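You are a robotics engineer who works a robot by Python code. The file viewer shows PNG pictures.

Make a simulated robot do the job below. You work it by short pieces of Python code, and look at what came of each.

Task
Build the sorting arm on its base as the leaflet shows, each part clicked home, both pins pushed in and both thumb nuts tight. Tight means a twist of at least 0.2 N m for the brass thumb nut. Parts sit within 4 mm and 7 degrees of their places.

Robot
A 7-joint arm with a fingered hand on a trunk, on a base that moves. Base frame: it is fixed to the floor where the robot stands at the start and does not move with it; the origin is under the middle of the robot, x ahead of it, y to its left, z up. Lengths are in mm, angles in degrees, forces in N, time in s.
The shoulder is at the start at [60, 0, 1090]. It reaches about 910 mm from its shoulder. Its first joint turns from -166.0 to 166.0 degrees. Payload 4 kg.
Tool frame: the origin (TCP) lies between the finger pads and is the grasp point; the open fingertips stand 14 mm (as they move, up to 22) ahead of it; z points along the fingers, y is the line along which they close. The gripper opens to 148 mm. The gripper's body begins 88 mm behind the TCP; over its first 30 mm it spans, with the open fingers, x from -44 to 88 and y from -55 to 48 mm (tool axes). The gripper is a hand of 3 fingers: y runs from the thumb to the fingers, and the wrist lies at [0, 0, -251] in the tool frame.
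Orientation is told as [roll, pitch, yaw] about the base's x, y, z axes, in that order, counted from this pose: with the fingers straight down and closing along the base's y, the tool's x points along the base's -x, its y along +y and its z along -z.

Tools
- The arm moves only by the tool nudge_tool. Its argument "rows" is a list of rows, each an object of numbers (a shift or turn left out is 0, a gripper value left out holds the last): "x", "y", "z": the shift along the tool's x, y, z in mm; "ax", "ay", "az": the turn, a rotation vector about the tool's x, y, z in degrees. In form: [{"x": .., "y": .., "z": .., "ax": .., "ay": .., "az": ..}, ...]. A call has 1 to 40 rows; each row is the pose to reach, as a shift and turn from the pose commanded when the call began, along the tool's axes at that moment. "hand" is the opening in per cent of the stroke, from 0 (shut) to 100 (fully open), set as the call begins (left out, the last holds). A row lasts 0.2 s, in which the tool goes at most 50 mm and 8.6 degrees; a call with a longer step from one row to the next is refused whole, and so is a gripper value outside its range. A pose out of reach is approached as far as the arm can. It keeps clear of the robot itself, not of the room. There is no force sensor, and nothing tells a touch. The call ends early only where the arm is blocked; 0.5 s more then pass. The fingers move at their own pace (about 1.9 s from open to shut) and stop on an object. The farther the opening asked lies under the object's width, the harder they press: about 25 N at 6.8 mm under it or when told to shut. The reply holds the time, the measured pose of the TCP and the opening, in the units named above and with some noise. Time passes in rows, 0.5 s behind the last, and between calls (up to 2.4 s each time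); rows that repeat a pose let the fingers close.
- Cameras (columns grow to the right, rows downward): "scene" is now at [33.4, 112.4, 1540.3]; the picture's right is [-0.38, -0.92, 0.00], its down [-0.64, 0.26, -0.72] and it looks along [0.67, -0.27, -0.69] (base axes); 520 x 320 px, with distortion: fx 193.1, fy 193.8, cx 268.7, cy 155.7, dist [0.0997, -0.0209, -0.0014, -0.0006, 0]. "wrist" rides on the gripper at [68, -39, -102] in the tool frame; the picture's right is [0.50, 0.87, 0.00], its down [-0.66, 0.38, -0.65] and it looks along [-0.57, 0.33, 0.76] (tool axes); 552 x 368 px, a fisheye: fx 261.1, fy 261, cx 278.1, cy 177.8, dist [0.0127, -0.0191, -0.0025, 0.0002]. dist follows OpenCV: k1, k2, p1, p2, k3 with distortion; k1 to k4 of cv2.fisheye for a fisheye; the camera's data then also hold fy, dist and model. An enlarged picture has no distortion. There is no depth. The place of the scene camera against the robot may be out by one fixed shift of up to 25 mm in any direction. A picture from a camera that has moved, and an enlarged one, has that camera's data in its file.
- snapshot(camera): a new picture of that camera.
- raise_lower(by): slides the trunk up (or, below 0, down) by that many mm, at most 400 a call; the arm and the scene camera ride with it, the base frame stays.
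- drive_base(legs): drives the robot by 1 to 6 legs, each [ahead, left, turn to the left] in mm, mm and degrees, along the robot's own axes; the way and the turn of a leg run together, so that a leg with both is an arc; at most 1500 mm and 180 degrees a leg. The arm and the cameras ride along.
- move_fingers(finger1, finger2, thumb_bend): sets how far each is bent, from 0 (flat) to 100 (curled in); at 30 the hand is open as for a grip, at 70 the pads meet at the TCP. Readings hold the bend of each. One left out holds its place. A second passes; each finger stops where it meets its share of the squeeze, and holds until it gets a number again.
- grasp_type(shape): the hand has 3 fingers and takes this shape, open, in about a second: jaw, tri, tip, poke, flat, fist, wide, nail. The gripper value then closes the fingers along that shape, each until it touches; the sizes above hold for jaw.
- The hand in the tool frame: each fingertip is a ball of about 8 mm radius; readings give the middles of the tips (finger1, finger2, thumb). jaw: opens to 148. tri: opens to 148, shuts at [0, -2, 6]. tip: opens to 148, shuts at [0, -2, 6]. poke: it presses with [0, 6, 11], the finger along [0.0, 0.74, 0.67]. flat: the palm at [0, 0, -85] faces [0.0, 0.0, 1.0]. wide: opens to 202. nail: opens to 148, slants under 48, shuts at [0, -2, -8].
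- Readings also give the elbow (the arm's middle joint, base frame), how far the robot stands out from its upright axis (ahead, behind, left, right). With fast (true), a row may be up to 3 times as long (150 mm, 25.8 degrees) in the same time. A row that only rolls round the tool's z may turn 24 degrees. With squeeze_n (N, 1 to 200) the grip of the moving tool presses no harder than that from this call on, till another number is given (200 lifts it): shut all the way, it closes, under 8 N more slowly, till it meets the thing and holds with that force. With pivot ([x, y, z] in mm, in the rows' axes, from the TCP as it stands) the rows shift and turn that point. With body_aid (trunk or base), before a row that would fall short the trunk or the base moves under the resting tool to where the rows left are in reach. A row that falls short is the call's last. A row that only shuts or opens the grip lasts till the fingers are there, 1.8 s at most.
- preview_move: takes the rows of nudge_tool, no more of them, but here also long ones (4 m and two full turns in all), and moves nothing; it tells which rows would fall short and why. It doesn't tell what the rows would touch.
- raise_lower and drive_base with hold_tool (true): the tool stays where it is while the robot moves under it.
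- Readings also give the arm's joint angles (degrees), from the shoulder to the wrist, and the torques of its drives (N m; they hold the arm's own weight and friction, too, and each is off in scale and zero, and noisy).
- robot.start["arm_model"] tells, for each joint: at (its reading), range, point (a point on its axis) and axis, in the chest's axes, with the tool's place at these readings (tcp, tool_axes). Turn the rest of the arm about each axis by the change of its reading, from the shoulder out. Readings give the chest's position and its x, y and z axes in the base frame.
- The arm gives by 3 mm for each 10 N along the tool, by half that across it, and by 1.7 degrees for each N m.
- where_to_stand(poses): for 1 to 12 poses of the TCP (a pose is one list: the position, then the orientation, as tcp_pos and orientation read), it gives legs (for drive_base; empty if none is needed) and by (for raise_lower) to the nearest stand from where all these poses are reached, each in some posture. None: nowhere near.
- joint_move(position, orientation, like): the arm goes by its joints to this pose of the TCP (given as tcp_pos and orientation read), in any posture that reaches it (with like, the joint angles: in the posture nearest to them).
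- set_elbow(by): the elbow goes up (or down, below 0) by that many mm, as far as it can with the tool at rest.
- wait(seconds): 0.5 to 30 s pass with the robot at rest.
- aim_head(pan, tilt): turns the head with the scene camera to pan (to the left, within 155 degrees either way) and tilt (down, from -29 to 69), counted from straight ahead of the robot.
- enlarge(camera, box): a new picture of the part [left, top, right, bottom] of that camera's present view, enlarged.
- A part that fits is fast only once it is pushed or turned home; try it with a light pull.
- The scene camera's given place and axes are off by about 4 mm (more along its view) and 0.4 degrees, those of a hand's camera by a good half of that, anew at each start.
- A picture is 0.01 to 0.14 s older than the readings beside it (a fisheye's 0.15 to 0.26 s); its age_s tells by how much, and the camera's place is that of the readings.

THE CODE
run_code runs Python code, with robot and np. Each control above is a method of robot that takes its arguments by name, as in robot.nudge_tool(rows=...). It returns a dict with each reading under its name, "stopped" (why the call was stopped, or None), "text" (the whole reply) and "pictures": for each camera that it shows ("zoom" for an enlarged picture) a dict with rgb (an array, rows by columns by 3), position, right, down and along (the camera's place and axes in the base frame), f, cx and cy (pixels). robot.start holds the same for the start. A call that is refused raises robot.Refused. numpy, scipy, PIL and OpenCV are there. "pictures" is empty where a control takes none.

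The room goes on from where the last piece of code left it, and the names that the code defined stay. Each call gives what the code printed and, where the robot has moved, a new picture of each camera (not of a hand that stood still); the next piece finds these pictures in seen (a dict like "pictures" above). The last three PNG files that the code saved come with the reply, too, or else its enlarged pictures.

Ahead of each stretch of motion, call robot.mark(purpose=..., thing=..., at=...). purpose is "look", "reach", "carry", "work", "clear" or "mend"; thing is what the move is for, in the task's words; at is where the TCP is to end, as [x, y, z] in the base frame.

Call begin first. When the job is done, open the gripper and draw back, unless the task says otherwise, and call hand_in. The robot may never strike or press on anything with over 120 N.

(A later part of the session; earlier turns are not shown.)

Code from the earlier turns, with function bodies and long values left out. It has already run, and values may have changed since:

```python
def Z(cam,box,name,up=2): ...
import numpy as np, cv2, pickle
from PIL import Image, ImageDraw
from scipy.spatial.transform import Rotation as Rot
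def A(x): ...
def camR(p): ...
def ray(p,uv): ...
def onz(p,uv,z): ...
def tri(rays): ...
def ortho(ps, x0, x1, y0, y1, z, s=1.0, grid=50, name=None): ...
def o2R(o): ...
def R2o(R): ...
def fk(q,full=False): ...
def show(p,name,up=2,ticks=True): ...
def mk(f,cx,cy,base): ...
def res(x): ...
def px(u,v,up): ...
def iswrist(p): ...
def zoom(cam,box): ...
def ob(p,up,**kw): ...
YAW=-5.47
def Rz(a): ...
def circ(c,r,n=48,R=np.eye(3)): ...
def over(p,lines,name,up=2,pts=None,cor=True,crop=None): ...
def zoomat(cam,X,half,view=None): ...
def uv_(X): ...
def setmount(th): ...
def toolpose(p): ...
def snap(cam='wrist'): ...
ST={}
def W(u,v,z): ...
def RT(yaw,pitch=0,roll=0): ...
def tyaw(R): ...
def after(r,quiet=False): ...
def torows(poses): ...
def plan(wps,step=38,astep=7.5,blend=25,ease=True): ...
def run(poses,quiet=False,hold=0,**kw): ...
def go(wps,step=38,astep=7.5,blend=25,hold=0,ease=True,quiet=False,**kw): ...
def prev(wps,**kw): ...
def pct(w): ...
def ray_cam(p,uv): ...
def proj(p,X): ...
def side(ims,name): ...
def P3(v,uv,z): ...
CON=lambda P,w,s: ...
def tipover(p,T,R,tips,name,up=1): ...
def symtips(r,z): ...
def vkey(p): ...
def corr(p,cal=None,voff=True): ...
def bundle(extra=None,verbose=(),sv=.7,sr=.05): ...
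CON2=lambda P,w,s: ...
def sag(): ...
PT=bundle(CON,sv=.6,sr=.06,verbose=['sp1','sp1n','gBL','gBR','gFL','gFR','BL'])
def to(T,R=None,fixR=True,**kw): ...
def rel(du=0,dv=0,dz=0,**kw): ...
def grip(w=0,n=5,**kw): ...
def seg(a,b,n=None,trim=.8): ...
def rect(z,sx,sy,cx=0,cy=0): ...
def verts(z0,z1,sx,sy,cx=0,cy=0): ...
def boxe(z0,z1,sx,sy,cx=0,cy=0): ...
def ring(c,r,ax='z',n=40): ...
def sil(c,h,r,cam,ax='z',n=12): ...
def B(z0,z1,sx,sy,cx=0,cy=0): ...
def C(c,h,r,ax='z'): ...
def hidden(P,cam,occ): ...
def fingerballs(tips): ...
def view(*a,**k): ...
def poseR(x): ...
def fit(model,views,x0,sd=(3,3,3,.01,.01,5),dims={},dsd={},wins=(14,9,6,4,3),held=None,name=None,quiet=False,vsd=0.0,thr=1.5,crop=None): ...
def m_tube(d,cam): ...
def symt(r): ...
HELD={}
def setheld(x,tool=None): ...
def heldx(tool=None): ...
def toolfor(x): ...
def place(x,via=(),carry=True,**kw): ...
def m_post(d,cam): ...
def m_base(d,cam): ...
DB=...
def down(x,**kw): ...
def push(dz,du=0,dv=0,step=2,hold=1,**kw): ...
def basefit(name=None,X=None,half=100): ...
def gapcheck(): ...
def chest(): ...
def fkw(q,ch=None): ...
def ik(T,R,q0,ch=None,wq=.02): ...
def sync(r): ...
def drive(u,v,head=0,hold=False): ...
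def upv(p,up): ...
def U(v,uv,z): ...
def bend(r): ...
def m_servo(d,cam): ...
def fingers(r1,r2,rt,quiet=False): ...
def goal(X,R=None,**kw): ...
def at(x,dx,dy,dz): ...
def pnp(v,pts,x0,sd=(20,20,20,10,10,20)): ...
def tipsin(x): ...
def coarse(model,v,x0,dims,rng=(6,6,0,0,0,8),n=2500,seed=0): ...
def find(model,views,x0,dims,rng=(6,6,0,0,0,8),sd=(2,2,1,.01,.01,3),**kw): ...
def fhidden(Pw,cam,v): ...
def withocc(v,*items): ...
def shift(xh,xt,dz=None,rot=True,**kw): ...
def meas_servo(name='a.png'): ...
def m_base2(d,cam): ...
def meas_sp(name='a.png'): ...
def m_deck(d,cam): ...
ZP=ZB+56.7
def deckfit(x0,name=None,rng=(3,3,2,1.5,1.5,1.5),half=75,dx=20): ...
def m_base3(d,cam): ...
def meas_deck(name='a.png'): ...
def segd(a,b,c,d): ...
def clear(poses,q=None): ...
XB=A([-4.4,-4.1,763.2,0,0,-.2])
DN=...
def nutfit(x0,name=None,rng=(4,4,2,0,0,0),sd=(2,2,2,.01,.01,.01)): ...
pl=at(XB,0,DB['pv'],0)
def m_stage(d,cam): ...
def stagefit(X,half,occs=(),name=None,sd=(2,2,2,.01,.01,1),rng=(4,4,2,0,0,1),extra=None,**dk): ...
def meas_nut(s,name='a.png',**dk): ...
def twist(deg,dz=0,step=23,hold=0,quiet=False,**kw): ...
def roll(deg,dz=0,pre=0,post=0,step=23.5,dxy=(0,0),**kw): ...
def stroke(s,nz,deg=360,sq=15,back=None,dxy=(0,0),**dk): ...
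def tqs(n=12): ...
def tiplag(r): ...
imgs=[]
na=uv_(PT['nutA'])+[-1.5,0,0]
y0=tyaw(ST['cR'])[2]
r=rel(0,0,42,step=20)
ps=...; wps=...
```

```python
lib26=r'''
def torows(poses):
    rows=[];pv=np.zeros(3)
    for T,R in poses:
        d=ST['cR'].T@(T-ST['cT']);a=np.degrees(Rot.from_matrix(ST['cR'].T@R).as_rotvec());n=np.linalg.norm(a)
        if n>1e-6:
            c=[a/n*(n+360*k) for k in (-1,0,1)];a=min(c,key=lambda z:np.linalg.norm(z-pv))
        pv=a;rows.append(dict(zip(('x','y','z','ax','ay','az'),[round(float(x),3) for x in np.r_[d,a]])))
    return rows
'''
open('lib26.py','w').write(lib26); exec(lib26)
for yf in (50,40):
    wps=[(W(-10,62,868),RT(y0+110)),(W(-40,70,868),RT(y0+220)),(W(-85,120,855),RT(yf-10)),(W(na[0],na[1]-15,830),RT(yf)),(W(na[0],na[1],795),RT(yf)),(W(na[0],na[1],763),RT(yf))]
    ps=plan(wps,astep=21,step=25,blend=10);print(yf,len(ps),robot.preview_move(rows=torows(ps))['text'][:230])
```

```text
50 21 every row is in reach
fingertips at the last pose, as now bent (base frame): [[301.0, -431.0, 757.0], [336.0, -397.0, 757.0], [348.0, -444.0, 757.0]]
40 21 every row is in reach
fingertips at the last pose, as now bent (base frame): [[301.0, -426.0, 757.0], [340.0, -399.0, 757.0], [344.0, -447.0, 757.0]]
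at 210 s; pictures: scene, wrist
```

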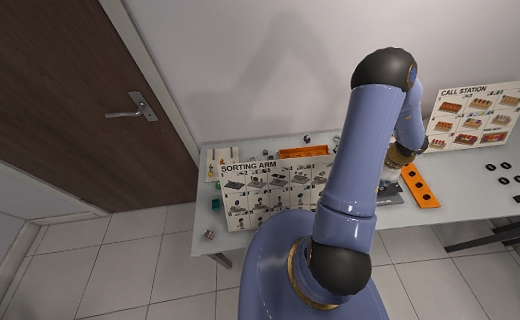

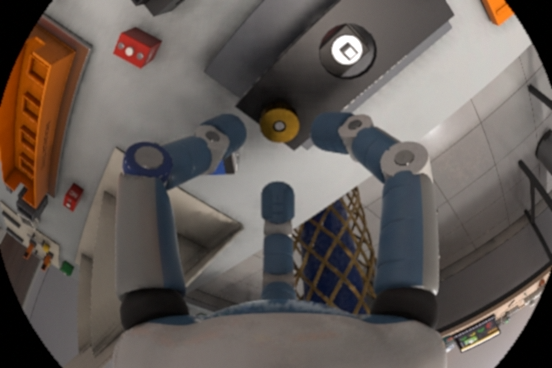

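```python
yf=50
wps=[(W(-10,62,868),RT(y0+110)),(W(-40,70,868),RT(y0+220)),(W(-85,120,855),RT(yf-10)),(W(na[0],na[1]-15,830),RT(yf)),(W(na[0],na[1],790),RT(yf))]
r=go(wps,astep=21,step=25,blend=10,hold=2)
xn,v=nutfit([na[0],na[1],753,0,0,0],'a.png',rng=(8,8,2,0,0,0));Image.open('a.png').resize((400,400)).save('a.png')
```

```text
Traceback (most recent call last):
  File "code110", line 4, in <module>
    r=go(wps,astep=21,step=25,blend=10,hold=2)
Refused: row 7 steps farther than a row can; nothing moved
at 210 s; pictures: scene, wrist
```

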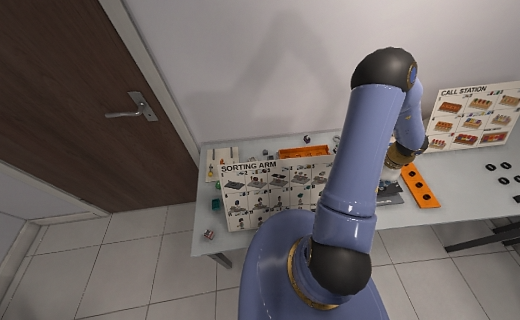

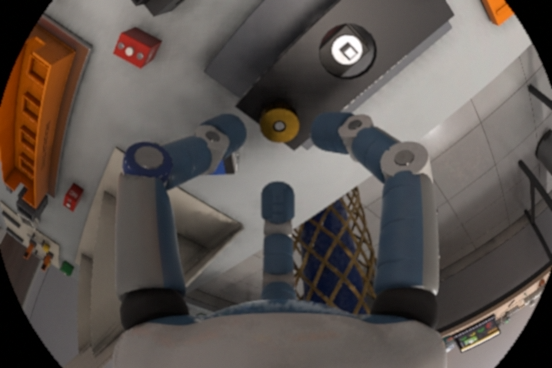

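```python
lib27=r'''
def rollpath(deg,d=(0,0,0),step=22):
    n=int(np.ceil(abs(deg)/step));d=Rz(YAW)@A(d)
    return [(ST['cT']+d*(i+1)/n,Rz(deg*(i+1)/n)@ST['cR']) for i in range(n)]
def planfrom(pose,wps,**kw):
    k=ST['cT'],ST['cR'];ST['cT'],ST['cR']=pose
    try: return plan(wps,**kw)
    finally: ST['cT'],ST['cR']=k
'''
open('lib27.py','w').write(lib27); exec(lib27)
p1=rollpath(228,(-25,8,3))
p2=planfrom(p1[-1],[(W(-85,120,855),RT(yf-10)),(W(na[0],na[1]-15,830),RT(yf)),(W(na[0],na[1],790),RT(yf))],astep=8,step=25,blend=10)
r=run(p1+p2,hold=2)
xn,v=nutfit([na[0],na[1],753,0,0,0],'a.png',rng=(8,8,2,0,0,0));Image.open('a.png').resize((400,400)).save('a.png')
```

```text
Traceback (most recent call last):
  File "code111", line 14, in <module>
    r=run(p1+p2,hold=2)
Refused: row 1 steps farther than a row can; nothing moved
at 210 s; pictures: scene, wrist
```

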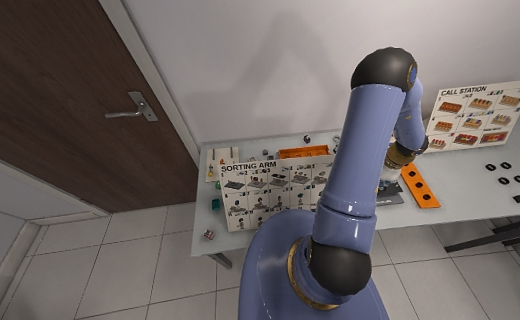

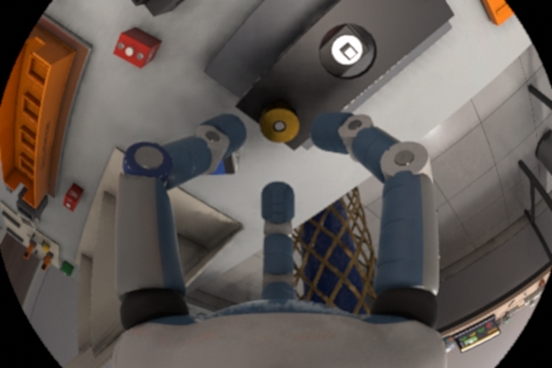

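```python
p1=rollpath(220,(-10,3,2))
p2=planfrom(p1[-1],[(W(-80,115,857),RT(yf-15)),(W(na[0],na[1]-15,830),RT(yf)),(W(na[0],na[1],790),RT(yf))],astep=8,step=25,blend=10)
r=run(p1+p2,hold=2)
xn,v=nutfit([na[0],na[1],753,0,0,0],'a.png',rng=(8,8,2,0,0,0));Image.open('a.png').resize((400,400)).save('a.png')
```

```text
t215 uvz [-102.33  177.04  789.98] rpy [ 0.05 -0.12 49.77] err [ 1.83 -1.49 -0.02] [ 0.12 -0.04 -0.23] w 38.7 q [  41   45  -10  141  -54   -9 -135] elb [ -74  205 1361] chest z 1151.6
fit [-104.96  178.89  751.25   -0.      0.      0.  ] +- [0.06 0.24 0.39 0.01 0.01 0.01] {} n [118] rms 0.81
   tool-nut [ 2.64 -1.85 38.73] cmd z 790.0 tq [-0.5, -13.24, -0.74, -0.1, 0.09, 0.0, 0.01]
at 215 s; pictures: scene, wrist, a.png
```

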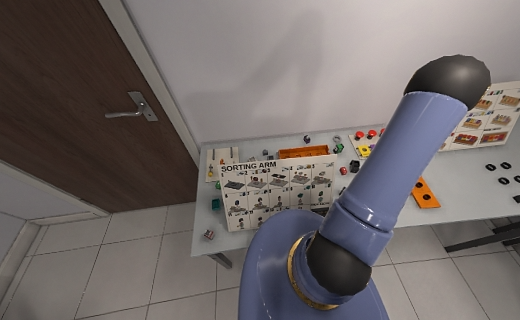

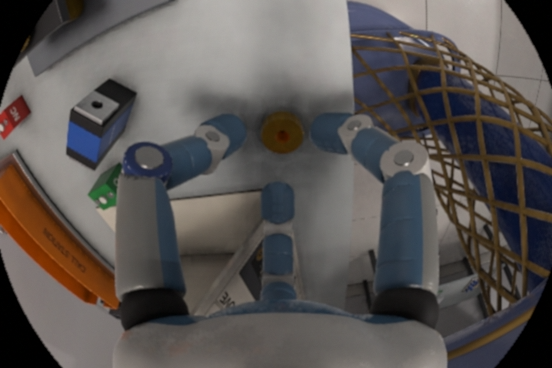

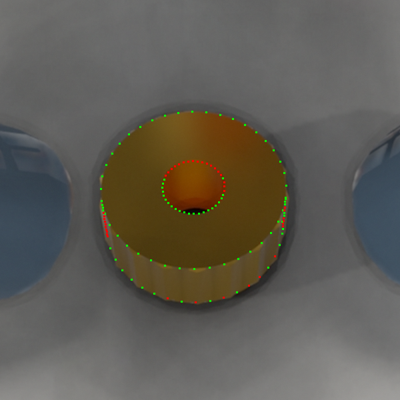

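```python
vblue1=view(W(18,135,775),42,size=600,gamma=.75)
r=goal([xn[0]+.4,xn[1]-.3,xn[2]+11.8],step=9,hold=1)
xn,v=nutfit(xn)
d=xn[:3]+[0,0,11.6]-uv_(ST['T']);d*=.7
r=go([(ST['cT']+Rz(YAW)@d,ST['cR'])],hold=5,hand=pct(11),squeeze_n=15);print(r['fingertips'])
xh,v=nutfit(xn,'a.png',rng=(3,3,2,4,4,0),sd=(2,2,2,3,3,.01));xh[3:5]=0;setheld(xh);Image.open('a.png').resize((400,400)).save('a.png')
robot.mark(purpose='carry',thing='second brass thumb nut',at=list(W(-4.6,-68,826)))
pr=at(XB,0,-DB['pv'],0)
if 15<r['grip_width']<28:
    T2,R2=toolfor([pr[0],pr[1],ZP+22,0,0,xh[5]-35])
    r=go([(ST['cT']+Rz(YAW)@A([0,-8,55]),ST['cR']),(W(-85,90,862),RT(35)),(T2+Rz(YAW)@A([-15,10,12]),R2),(T2,R2)],step=30,hold=2)
    xh,tg=meas_nut(-1,'b.png',nuts=(1,))
```

```text
t217 uvz [-106.32  178.82  764.56] rpy [ 0.06  0.15 49.73] err [ 0.07 -1.26  1.48] [-0.08  0.14 -0.27] w 39.2 q [  37   52  -15  140  -50  -15 -137] elb [ -43  206 1333] chest z 1151.6
fit [-105.94  178.87  752.27   -0.      0.     -0.  ] +- [0.07 0.24 0.34 0.01 0.01 0.01] {} n [123] rms 1.0
   tool-nut [-0.38 -0.05 12.28] cmd z 763.07 tq [-0.77, -11.64, -0.66, 0.32, 0.11, -0.22, 0.02]
t218 uvz [-105.38  178.36  762.33] rpy [ 0.04 -0.   49.67] err [ 0.75 -1.76 -0.27] [ 0.03  0.03 -0.33] w 24.0 q [  37   52  -15  140  -50  -16 -137] elb [ -44  209 1332] chest z 1151.6
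[[16.4, 8.8, 4.8], [-15.7, 9.1, 4.8], [-0.1, -16.8, 5.2]]
fit [-105.76  179.46  751.21   -0.72   -0.49   -0.  ] +- [0.16 0.45 0.52 0.71 0.97 0.01] {} n [76] rms 0.79
   tool-nut [ 0.38 -1.1  11.12] cmd z 762.6 tq [-0.59, -12.44, -0.22, 0.4, -0.04, -0.16, 0.01]
held [-0.59  0.99 11.12]
t221 uvz [ -3.6  -69.31 851.55] rpy [-0.03  0.19 14.58] err [ 1.34 -0.03 -1.16] [-0.12  0.17 -0.09] w 24.3 q [  78   56   27   87  -33   45 -142] elb [-192   93 1311] chest z 1152.0
fit [ -3.88  -4.18 762.79   0.    -0.     0.31] +- [0.15 0.11 0.31 0.01 0.01 0.08] {} n [190, 160] rms 0.82
nut-post [ 0.45 -0.34 21.11 -0.27  0.52] tool-post [-0.06 -1.07 32.06] cmd z 852.72 tq [-0.19, -19.39, 3.34, -4.11, -0.06, -0.07, 0.06]
at 221 s; pictures: scene, wrist, a.png, b.png
```

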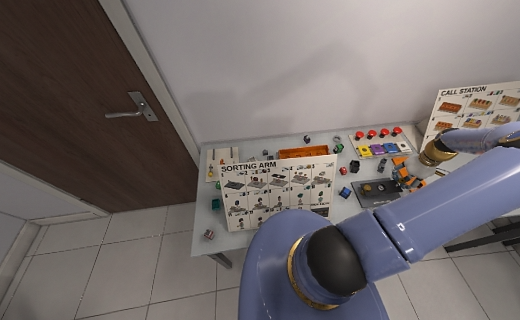

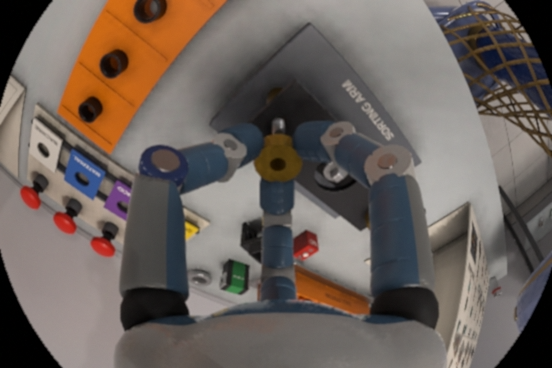

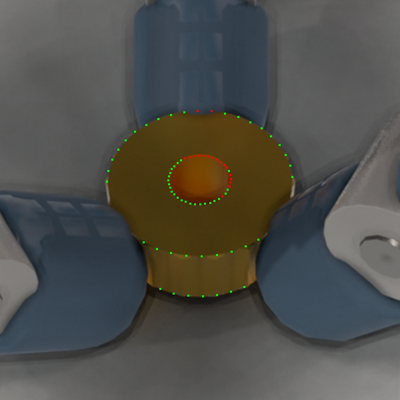

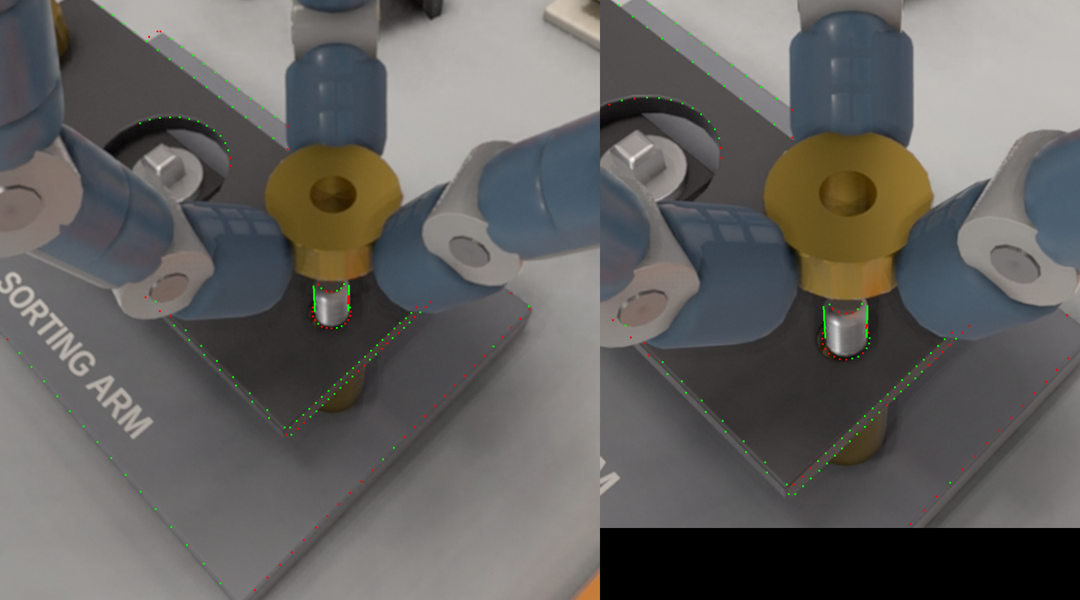

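```python
setheld(xh)
r=rel(-.2,.1,-18.5,step=6,hold=2)
xh,tg=meas_nut(-1,'b.png',nuts=(1,));setheld(xh);e=(xh-tg)[:3]
if np.hypot(e[0],e[1])>.8:
    r=rel(-.7*e[0],-.7*e[1],-1,hold=2);xh,tg=meas_nut(-1,'b.png',nuts=(1,));setheld(xh);e=(xh-tg)[:3]
LEVEL=ST['cT'][2]-(ST['T'][2]-tg[2]);print(LEVEL)
if np.hypot(e[0],e[1])<.9:
    r=rel(-.5*e[0],-.5*e[1],-(e[2]+6.0),step=1.7,hold=1)
    xh,tg=meas_nut(-1,'b.png',nuts=(1,));print('free level',ST['cT'][2]-(ST['T'][2]-tg[2]))
Image.open('b.png').crop((600,0,1080,450)).save('b.png')
```

```text
held [-0.71  0.58 10.94]
t223 uvz [ -3.53 -69.97 831.96] rpy [-0.04  0.18 14.72] err [ 1.61 -0.79 -2.25] [-0.12  0.16  0.05] w 24.3 q [  78   59   26   86  -34   43 -141] elb [-188   90 1300] chest z 1152.0
fit [ -5.3   -4.35 762.28  -0.    -0.    -0.01] +- [0.13 0.1  0.23 0.01 0.01 0.09] {} n [135, 95] rms 0.61
nut-post [ 2.23 -0.85  2.29 -0.13  0.44] tool-post [ 1.79 -1.55 12.98] cmd z 834.22 tq [-0.41, -19.63, 3.38, -4.07, 0.0, -0.13, 0.03]
held [-0.64  0.57 10.69]
t223 uvz [ -4.96 -67.74 832.  ] rpy [-0.02  0.16 14.64] err [ 1.75  0.85 -1.22] [-0.1   0.14 -0.03] w 24.3 q [  78   58   26   87  -34   43 -141] elb [-185   89 1301] chest z 1152.0
fit [ -4.41  -3.11 763.29  -0.    -0.     0.33] +- [0.15 0.11 0.24 0.01 0.01 0.1 ] {} n [122, 77] rms 0.7
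nut-post [-0.64 -0.07  1.52 -0.38  0.46] tool-post [-0.92 -0.56 12.  ] cmd z 833.22 tq [-0.23, -18.94, 3.59, -4.16, 0.0, -0.02, 0.02]
held [-0.42  0.4  10.48]
821.2129983618066
t225 uvz [ -4.54 -67.59 826.08] rpy [-0.13  0.11 14.64] err [1.84 0.96 0.39] [-0.19  0.06 -0.03] w 24.2 q [  78   59   26   86  -34   42 -141] elb [-186   90 1297] chest z 1152.0
fit [ -4.84  -2.96 763.85  -0.    -0.    -0.04] +- [0.14 0.1  0.21 0.01 0.01 0.09] {} n [121, 78] rms 0.67
nut-post [ 0.75 -0.18 -4.68 -0.68  0.21] tool-post [ 0.34 -0.56  5.53] cmd z 825.69 tq [0.08, -18.13, 2.72, -3.38, -0.13, 0.04, 0.01]
free level 820.1596876919207
at 225 s; pictures: scene, wrist, b.png
```

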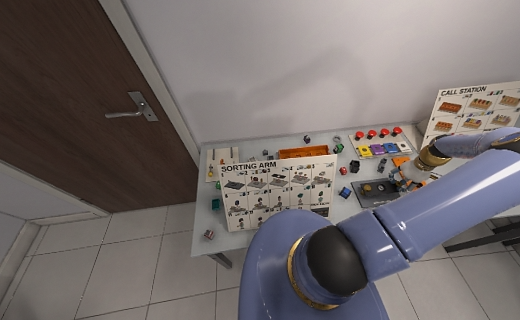

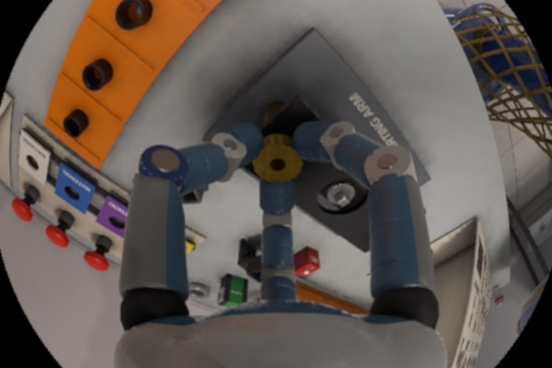

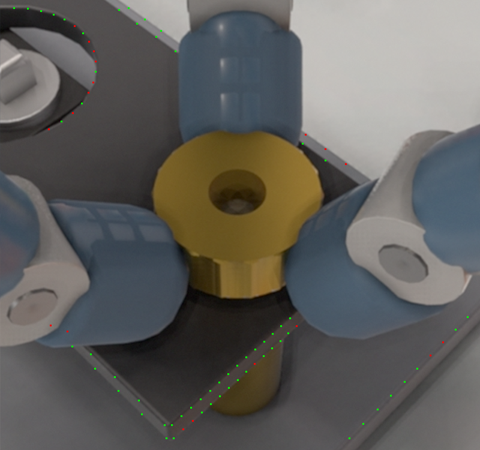

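```python
robot.mark(purpose='work',thing='second brass thumb nut',at=list(ST['T']-[0,0,5]))
print(ST['r'].get("joints allow a turn about the tool's z of"))
setheld(xh)
r=roll(350,dz=1.8,post=3,dxy=(-.2,.3))
xh,tg=meas_nut(-1,nuts=(1,));nz=(xh-tg)[2];print('free level',ST['cT'][2]-(ST['T'][2]-tg[2]))
if nz<-5.5:
    for i in range(2):
        e=(uv_(ST['T'])-tg[:3])[:2] if i==0 else (0,0)
        nz2,tq=stroke(-1,nz,deg=350,nuts=(1,));adv=nz-nz2;nz=nz2
        if abs(tq)>.14 or adv<.8 or nz<-8.6: break
Image.open('a.png').crop((0,0,600,600)).resize((450,450)).save('a.png')
```

```text
[360.0, -40.0]
held [-0.51  0.3  10.21]
t229 yaw 24.4 lag -0.3 J7 148.4 tq2 -16.82 tq7 0.09 w 24.3 [[13.4, 9.1, 4.3], [-16.6, 7.8, 3.9], [0.6, -17.6, 5.8]] [30.0, -360.0]
fit [ -5.69  -3.87 761.81  -0.    -0.    -0.28] +- [0.09 0.11 0.16 0.01 0.01 0.08] {} n [141, 70] rms 0.68
nut-post [ 0.52 -0.58 -5.41 -1.05  0.11] tool-post [-0.34 -0.95  4.43] cmd z 823.89 tq [0.94, -16.82, -5.16, -2.16, -0.36, -0.36, 0.09]
free level 819.4603933953987
at 229 s; pictures: scene, wrist, a.png
```

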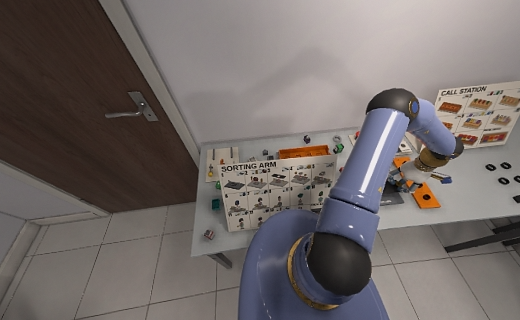

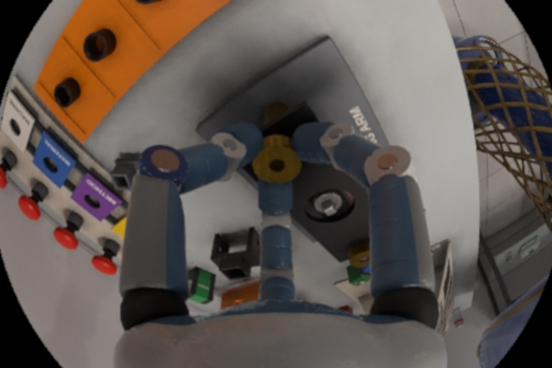

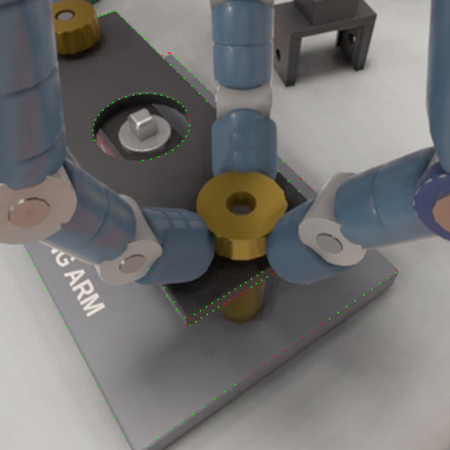

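```python
for i in range(2):
    nz2,tq=stroke(-1,nz,deg=350,dxy=(.2,.5) if i==0 else (0,0),nuts=(1,));adv=nz-nz2;nz=nz2
    if abs(tq)>.14 or adv<.8 or nz<-8.4: break
Image.open('a.png').crop((0,0,600,600)).resize((450,450)).save('a.png')
```

```text
t234 yaw 15.0 lag 0.35 J7 -140.9 tq2 -19.23 tq7 0.08 w 38.8  [360.0, -40.0]
t239 yaw 24.6 lag -0.1 J7 148.9 tq2 -18.24 tq7 0.06 w 23.3 [[14.7, 8.5, 4.7], [-16.4, 7.6, 4.4], [0.0, -18.1, 4.7]] [30.0, -360.0]
fit [ -4.92  -2.47 763.81  -0.    -0.     0.06] +- [0.09 0.11 0.17 0.01 0.01 0.08] {} n [139, 73] rms 0.65
nut-post [ 0.45 -0.58 -6.47 -0.55  0.18] tool-post [-0.07 -0.13  6.29] cmd z 826.84 tq [-1.21, -18.24, -3.63, -3.04, 0.11, 0.6, 0.06]
free level 820.5443159921562
t244 yaw 14.9 lag 0.22 J7 -141.4 tq2 -19.52 tq7 0.05 w 39.1  [360.0, -40.0]
t249 yaw 24.7 lag -0.0 J7 148.3 tq2 -21.47 tq7 0.09 w 22.3 [[14.8, 8.1, 5.3], [-15.8, 9.3, 5.1], [-0.3, -18.2, 4.7]] [30.0, -360.0]
fit [ -4.66  -4.68 763.34  -0.    -0.    -0.02] +- [0.1  0.12 0.16 0.01 0.01 0.08] {} n [136, 66] rms 0.64
nut-post [ 0.46 -0.62 -7.81 -0.59  0.35] tool-post [-0.06 -0.67  4.67] cmd z 825.78 tq [-0.56, -21.47, -6.02, -3.81, 0.12, -0.02, 0.09]
free level 821.1133712770607
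at 249 s; pictures: scene, wrist, a.png
```

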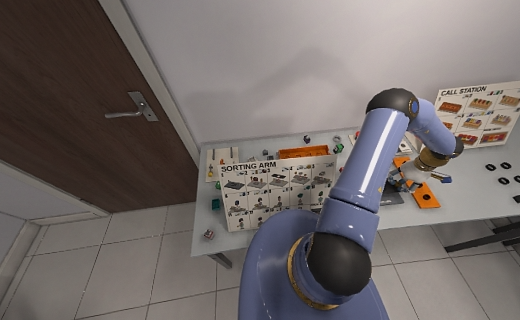

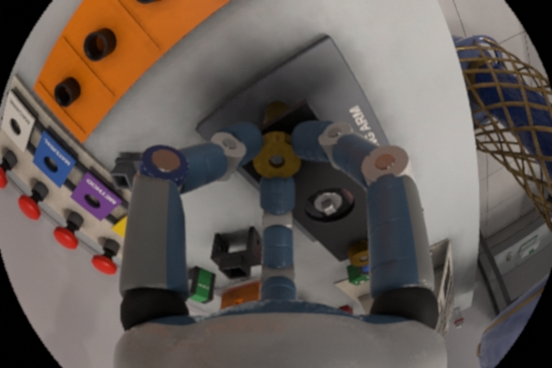

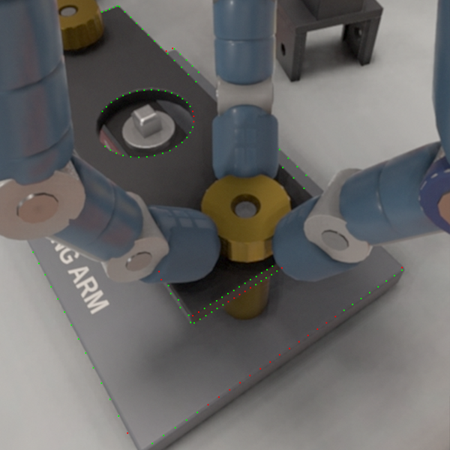

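```python
nz,tq=stroke(-1,nz,deg=350,nuts=(1,));print(nz,tiplag(ST['r']))
def seat(maxdeg=340):
    r=roll(-350,dz=ST['cT'][2]-(LEVEL+nz+12.0),pre=2,hand=pct(38))
    r=roll(23,dz=.08,pre=4,hand=0,squeeze_n=25);done=23
    while done<maxdeg:
        tq=r['joint torques'][6];lag=tiplag(r)[0];print('    ',done,lag)
        if tq>.33 or np.abs(lag).max()>28: return True
        st=10 if (tq>.14 or lag[:2].mean()<-9) else 23
        r=roll(st,dz=st*1.3/360);done+=st
    return False
if tq<.14 and nz<-8.6: print(seat())
Image.open('a.png').crop((0,0,600,600)).resize((450,450)).save('a.png')
```

```text
t254 yaw 14.9 lag 0.24 J7 -141.7 tq2 -19.45 tq7 0.04 w 39.0  [360.0, -40.0]
t259 yaw 24.8 lag 0.11 J7 148.3 tq2 -20.46 tq7 -0.01 w 26.6 [[15.7, 9.4, 4.4], [-15.3, 7.6, 5.0], [-0.3, -18.1, 3.9]] [30.0, -360.0]
fit [ -5.52  -2.81 764.68  -0.    -0.     0.25] +- [0.09 0.11 0.15 0.01 0.01 0.08] {} n [147, 72] rms 0.66
nut-post [ 0.52 -0.54 -9.09 -0.51  0.31] tool-post [ 0.49 -0.47  3.48] cmd z 824.44 tq [0.0, -20.46, -5.39, -3.36, -0.06, -0.23, -0.01]
free level 820.9615344918592
-9.092828737155969 (array([ 1.,  4., -1.]), array([18.3, 17.1, 18.1]))
t264 yaw 14.9 lag 0.21 J7 -142.0 tq2 -19.66 tq7 0.05 w 39.1  [360.0, -40.0]
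t266 yaw -8.6 lag -0.22 J7 -122.7 tq2 -21.12 tq7 0.04 w 22.3 [[15.6, 8.4, 5.3], [-15.3, 9.9, 4.8], [-0.3, -17.1, 6.0]] [350.0, -70.0]
     23 [-2. -3. -1.]
t266 yaw -31.5 lag -0.2 J7 -104.1 tq2 -21.51 tq7 0.05 w 22.3 [[15.6, 8.4, 5.3], [-15.3, 9.3, 5.1], [-0.3, -17.1, 6.0]] [330.0, -90.0]
     46 [-2. -1. -1.]
t267 yaw -54.7 lag -0.33 J7 -85.8 tq2 -21.01 tq7 0.05 w 22.1 [[15.6, 8.4, 5.3], [-15.0, 9.1, 6.1], [-0.3, -17.1, 6.0]] [310.0, -110.0]
     69 [-2. -1. -1.]
t268 yaw -77.4 lag -0.04 J7 -67.7 tq2 -20.21 tq7 0.19 w 22.1 [[15.6, 7.9, 5.1], [-14.2, 9.6, 6.2], [-0.3, -17.1, 6.0]] [280.0, -140.0]
     92 [-3. -4. -1.]
t268 yaw -86.9 lag 0.48 J7 -60.3 tq2 -20.11 tq7 0.24 w 22.1 [[15.6, 7.9, 5.1], [-13.9, 10.4, 4.6], [-0.6, -16.7, 4.5]] [270.0, -150.0]
     102 [-3. -7. -2.]
t269 yaw -97.1 lag 0.27 J7 -52.4 tq2 -20.31 tq7 0.22 w 22.2 [[16.2, 6.7, 4.8], [-13.9, 10.4, 4.6], [-0.1, -17.6, 4.5]] [270.0, -160.0]
     112 [-8. -7. -0.]
t270 yaw -107.0 lag 0.35 J7 -44.6 tq2 -21.31 tq7 0.25 w 22.2 [[16.0, 6.5, 4.9], [-13.7, 11.7, 5.2], [-0.1, -17.6, 4.5]] [250.0, -170.0]
     122 [ -8. -10.  -0.]
t270 yaw -116.9 lag 0.39 J7 -36.6 tq2 -21.53 tq7 0.29 w 22.0 [[16.3, 5.4, 4.3], [-13.7, 11.7, 5.2], [-0.1, -17.6, 4.5]] [240.0, -180.0]
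     132 [-12. -10.  -0.]
t271 yaw -127.2 lag 0.1 J7 -28.7 tq2 -23.06 tq7 0.12 w 20.1 [[6.2, 9.8, 1.0], [-9.5, -12.6, -4.3], [0.5, -7.4, 0.4]] [230.0, -190.0]
     142 [28. 83.  4.]
True
at 271 s; pictures: scene, wrist, a.png
```

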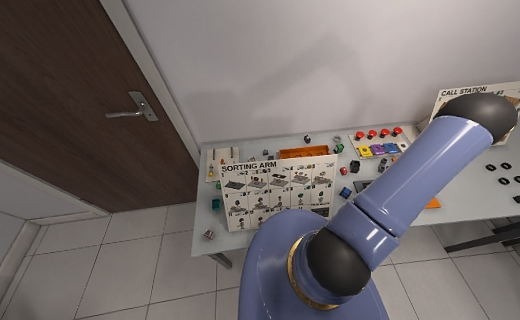

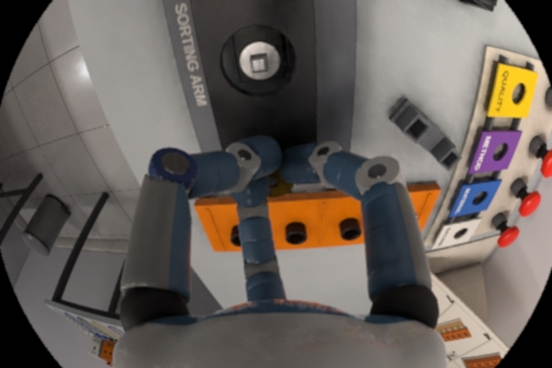

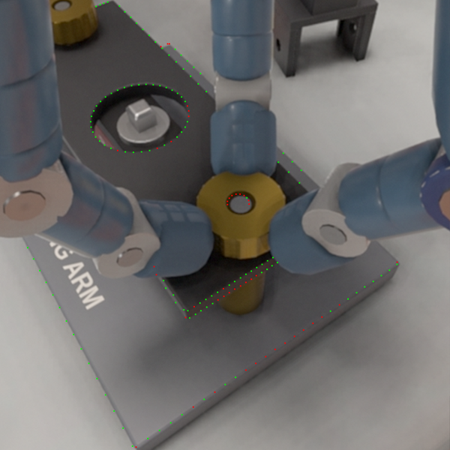

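```python
robot.mark(purpose='mend',thing='second brass thumb nut',at=list(W(-4.6,-68,821)))
r=go([(ST['cT']+[0,0,8],ST['cR'])],hand=pct(40),hold=4,squeeze_n=25);print(r['fingertips'])
HELD['t']=A([0,0,ST['cT'][2]-(LEVEL-9.6)]);HELD['R']=ST['R'].T@poseR(A([0,0,0,0,0,0]))
xh,tg=meas_nut(-1,nuts=(1,));Image.open('a.png').crop((0,0,600,600)).resize((450,450)).save('a.png')
```

```text
t273 uvz [ -6.01 -68.31 831.6 ] rpy [   0.07    0.13 -127.16] err [ 0.37 -0.56 -0.01] [ 0.02 -0.14  0.17] w 39.2 q [ 56  55  -6  87   8  38 -29] elb [-103  136 1314] chest z 1153.2
[[24.8, 14.3, 6.1], [-25.4, 15.4, 6.3], [-0.2, -27.6, 5.8]]
fit [ -5.43  -2.8  762.9    0.    -0.    -2.17] +- [0.1  0.24 0.27 0.01 0.01 0.18] {} n [56, 9] rms 1.02
nut-post [ 1.79 -0.77 -8.67  0.24  0.  ] tool-post [ 1.84 -1.48 12.  ] cmd z 831.61 tq [-0.34, -19.33, -0.22, -4.42, 0.03, 0.01, 0.02]
at 273 s; pictures: scene, wrist, a.png
```

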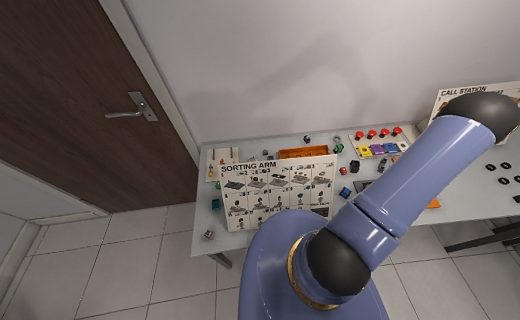

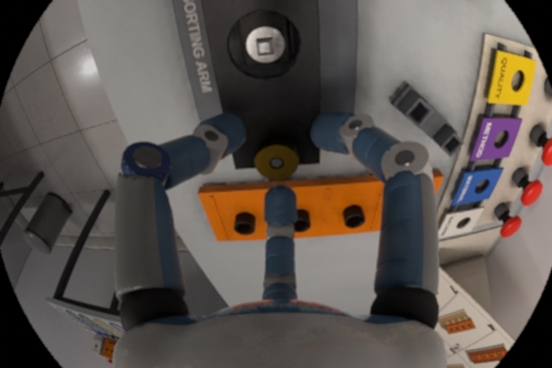

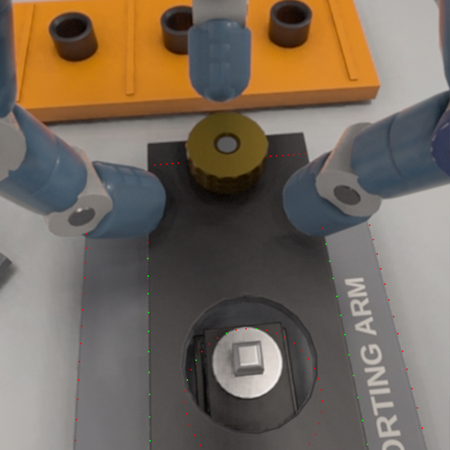

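```python
xb=stagefit([-5,-40,800],95,name='a.png',rng=(12,16,2,0,0,6),nuts=(1,-1))
v=view(W(*at(xb,0,-64,52)),28,size=500,gamma=.8)
xn,_=find(m_tube,[v],np.r_[at(xb,0,-64,47),0,0,0],DN,rng=(4,4,2,0,0,0),sd=(2,2,2,.01,.01,.01));print('tool-nut',uv_(ST['T'])-xn[:3],'nut-post',xn[:3]-at(xb,0,-64.07,56.7))
```

```text
fit [ -5.62 -11.87 763.2    0.    -0.    -2.15] +- [0.08 0.16 0.23 0.01 0.01 0.13] {} n [121] rms 0.92
fit [ -7.57 -76.64 809.99   0.     0.    -0.  ] +- [0.06 0.34 0.45 0.01 0.01 0.01] {} n [124] rms 0.78
tool-nut [ 1.56  8.33 21.61] nut-post [ 0.45 -0.74 -9.91]
at 273 s; pictures: a.png
```

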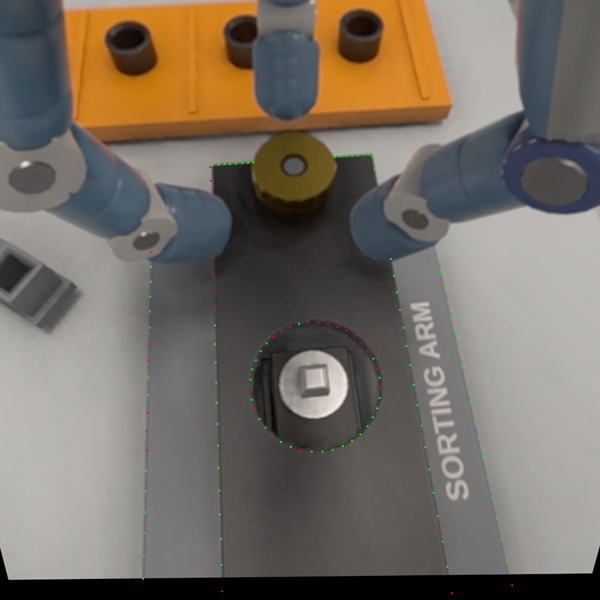

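```python
XB=xb.copy();XB[2]=763.3
r=go([(ST['cT']+Rz(YAW)@A([-1.3,-7.6,-1]),ST['cR']),(ST['cT']+Rz(YAW)@A([-1.3,-7.6,-10.6]),ST['cR'])],step=5,blend=2,hold=1)
xn,v=nutfit(xn);d=(xn[:3]+[0,0,11]-uv_(ST['T']))*.7
robot.mark(purpose='work',thing='second brass thumb nut',at=list(ST['T']))
r=go([(ST['cT']+Rz(YAW)@d,ST['cR'])],hold=5,hand=pct(11),squeeze_n=25);print(tiplag(r),r['joint torques'])
for i in range(5):
    r=roll(8,post=1,dz=.1);lag=tiplag(r)[0];print('    ',lag,r['joint torques'])
    if r['joint torques'][6]>.36 or np.abs(lag).max()>16: break
xb=stagefit([-5,-50,800],95,name='a.png',rng=(5,5,2,0,0,3),nuts=(1,-1))
```

```text
t274 uvz [ -7.11 -76.29 821.77] rpy [   0.01    0.2  -127.13] err [ 0.57 -0.94  0.76] [ 0.12 -0.13  0.2 ] w 39.9 q [ 57  57  -6  85   8  38 -29] elb [-102  131 1305] chest z 1153.3
fit [ -7.64 -77.57 809.38   0.     0.    -0.  ] +- [0.05 0.29 0.39 0.01 0.01 0.01] {} n [122] rms 0.84
   tool-nut [ 0.53  1.29 12.39] cmd z 821.01 tq [0.28, -18.22, -0.23, -3.74, -0.06, -0.02, -0.04]
t276 uvz [ -8.23 -77.06 821.45] rpy [  -0.02    0.12 -127.16] err [-0.17 -0.81  1.4 ] [ 0.07 -0.06  0.17] w 19.7 q [ 57  57  -6  85   8  38 -29] elb [-108  130 1303] chest z 1153.2
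(array([ 3., -0., -2.]), array([13. , 13.7, 14.3])) [-0.49, -20.03, 0.18, -4.48, 0.1, -0.15, 0.01]
t276 yaw -135.3 lag 0.05 J7 -22.6 tq2 -18.76 tq7 0.07 w 19.4 [[13.2, 4.7, 3.9], [-11.0, 7.7, 3.8], [-0.6, -14.3, 3.8]] [230.0, -190.0]
     [-10.  -5.  -2.] [-1.95, -18.76, 1.24, -4.33, 0.64, 0.17, 0.07]
t277 yaw -143.0 lag 0.36 J7 -16.6 tq2 -19.18 tq7 0.21 w 19.3 [[14.5, 3.9, 4.8], [-9.2, 9.0, 2.2], [-0.6, -14.3, 3.8]] [220.0, -200.0]
     [-15. -14.  -2.] [-2.16, -19.18, 1.48, -4.34, 0.77, 0.23, 0.21]
t278 yaw -151.2 lag 0.14 J7 -9.9 tq2 -19.76 tq7 0.0 w 19.1 [[12.8, 1.7, 3.1], [-10.0, 10.1, 4.6], [-0.6, -14.3, 3.8]] [210.0, -210.0]
     [-22. -15.  -2.] [0.0, -19.76, -1.74, -4.31, -0.15, -0.29, 0.0]
fit [ -5.75 -11.89 763.32   0.    -0.    -2.38] +- [0.1  0.14 0.27 0.01 0.01 0.13] {} n [131] rms 0.93
at 278 s; pictures: scene, wrist, a.png
```

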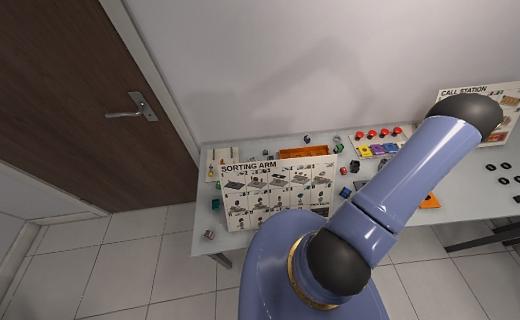

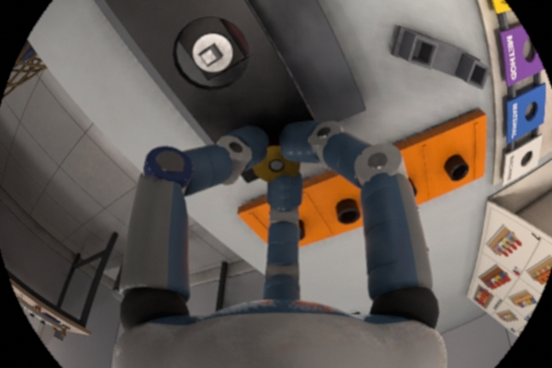

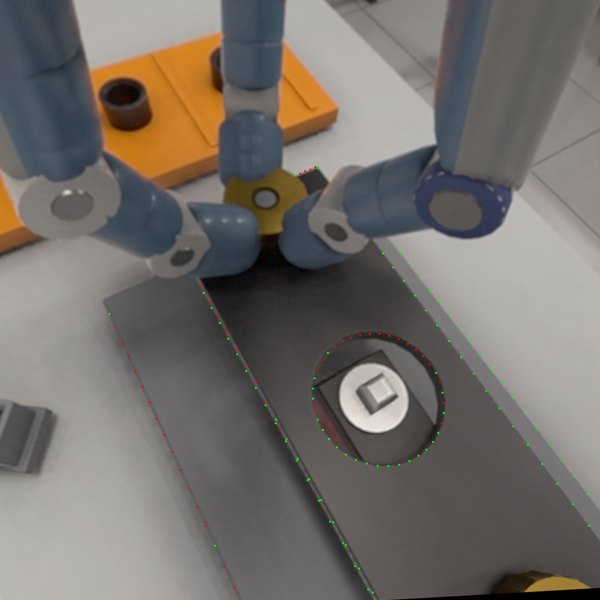

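```python
print(r['text'])
v=view(W(xn[0],xn[1],816),30,size=700,gamma=.7)
x,_=find(m_tube,[dict(v,tips=None)],xn,DN,rng=(3,3,2,0,0,0),sd=(2,2,2,.01,.01,.01));print('tool-nut',uv_(ST['T'])-x[:3]);print(tipsin(x))
tp=ST['T']+A(r['fingertips'])@ST['R'].T
im=over(v,[circ(W(*x[:3]),12.76),circ(W(*x[:3])+[0,0,9.8],12.76)],None,1,pts=tp)
s=view(W(xn[0],xn[1],816),70,cam='scene',size=600,gamma=.7);side([im,s],'a.png')
```

```text
clock: 278.1
tcp_pos: [400.3, -686.4, 821.8]
orientation: [-0.1, 0.0, -156.6]
grip_width: 19.1
shape: jaw
bend: [69.0, 68.0, 65.0]
fingertips: [[12.8, 1.7, 3.1], [-10.0, 10.1, 4.6], [-0.6, -14.3, 3.8]]
joint angles: [53.2, 57.9, -11.3, 84.6, 15.3, 39.1, -9.9]
joint torques: [0.0, -19.76, -1.74, -4.31, -0.15, -0.29, 0.0]
elbow: [341.5, -463.9, 1302.7]
joints allow a turn about the tool's z of: [210.0, -210.0]
trunk travel left (down, up): [-587.0, 3.0]
robot x, y, heading: [124.1, -195.7, -5.3]
stands out: [384.0, 332.0, 326.0, 520.0]
chest position: [124.9, -195.8, 1153.2]
chest axes: [[0.9959, -0.0907, -0.0001], [0.0907, 0.9959, -0.0001], [0.0002, 0.0001, 1.0]]
head pan, tilt: [-8.1, 55.0]
fit [ -8.47 -76.85 809.37   0.     0.    -0.  ] +- [0.2  0.32 0.48 0.01 0.01 0.01] {} n [82] rms 0.72
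tool-nut [ 1.47  1.13 10.77]
[[ 13.5    5.81   7.67]
 [ -2.43 -12.54   6.16]
 [ -5.95  13.37   6.98]]
at 278 s; pictures: a.png
```

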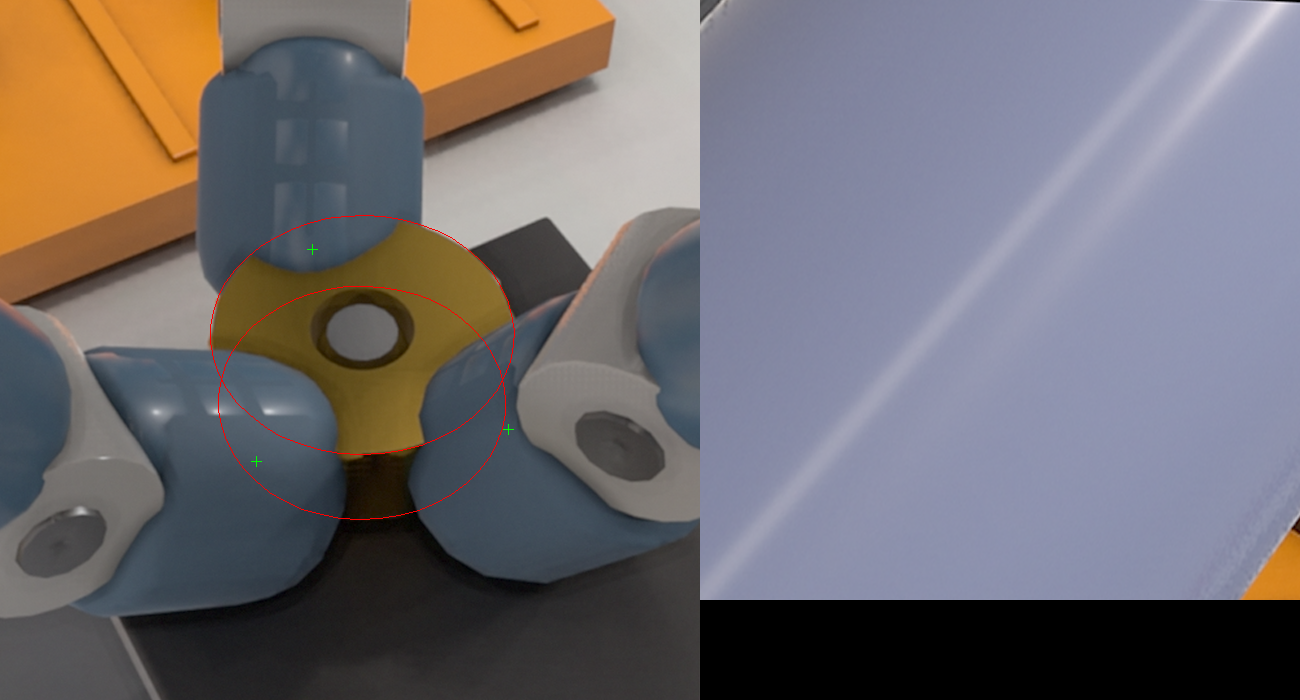

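```python
robot.mark(purpose='mend',thing='second brass thumb nut',at=list(ST['T']))
r=go([(ST['cT']+Rz(YAW)@A([-.6,-.5,1.2]),ST['cR'])],hand=pct(40),hold=4,squeeze_n=15);print(r['fingertips'],r['joint torques'])
xn,v=nutfit(xn)
robot.mark(purpose='work',thing='second brass thumb nut',at=list(ST['T']))
r=grip(0,n=6,squeeze_n=20);print(tiplag(r),r['joint torques'])
v=view(W(xn[0],xn[1],816),26,size=450,gamma=.7,name='a.png')
```

```text
t280 uvz [ -8.68 -76.88 821.43] rpy [  -0.01    0.14 -151.16] err [-0.02 -0.13  0.49] [ 0.04 -0.12  0.16] w 39.6 q [ 53  58 -11  84  15  39 -10] elb [ -91  137 1302] chest z 1153.3
[[23.6, 13.5, 5.7], [-24.9, 13.3, 6.2], [1.1, -27.9, 5.1]] [0.39, -18.31, -0.71, -3.71, 0.0, -0.01, -0.04]
fit [ -8.48 -77.2  808.98   0.     0.     0.  ] +- [0.14 0.23 0.36 0.01 0.01 0.01] {} n [122] rms 0.85
   tool-nut [-0.2   0.32 12.45] cmd z 820.94 tq [0.39, -18.31, -0.71, -3.71, 0.0, -0.01, -0.04]
t281 uvz [ -8.81 -76.28 821.64] rpy [  -0.06    0.1  -151.23] err [-0.15  0.47  0.7 ] [ 0.06 -0.06  0.1 ] w 13.7 q [ 53  58 -11  85  15  39 -10] elb [ -91  137 1302] chest z 1153.2
   tips [[11.9, 7.9, 5.2], [-13.2, 7.7, 5.1], [0.4, -14.3, 6.0]] [67.0, 67.0, 67.0]
(array([ 4., -0.,  2.]), array([14.3, 15.3, 14.3])) [0.52, -18.15, -1.46, -4.07, -0.19, -0.38, -0.03]
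at 281 s; pictures: scene, wrist, a.png
```

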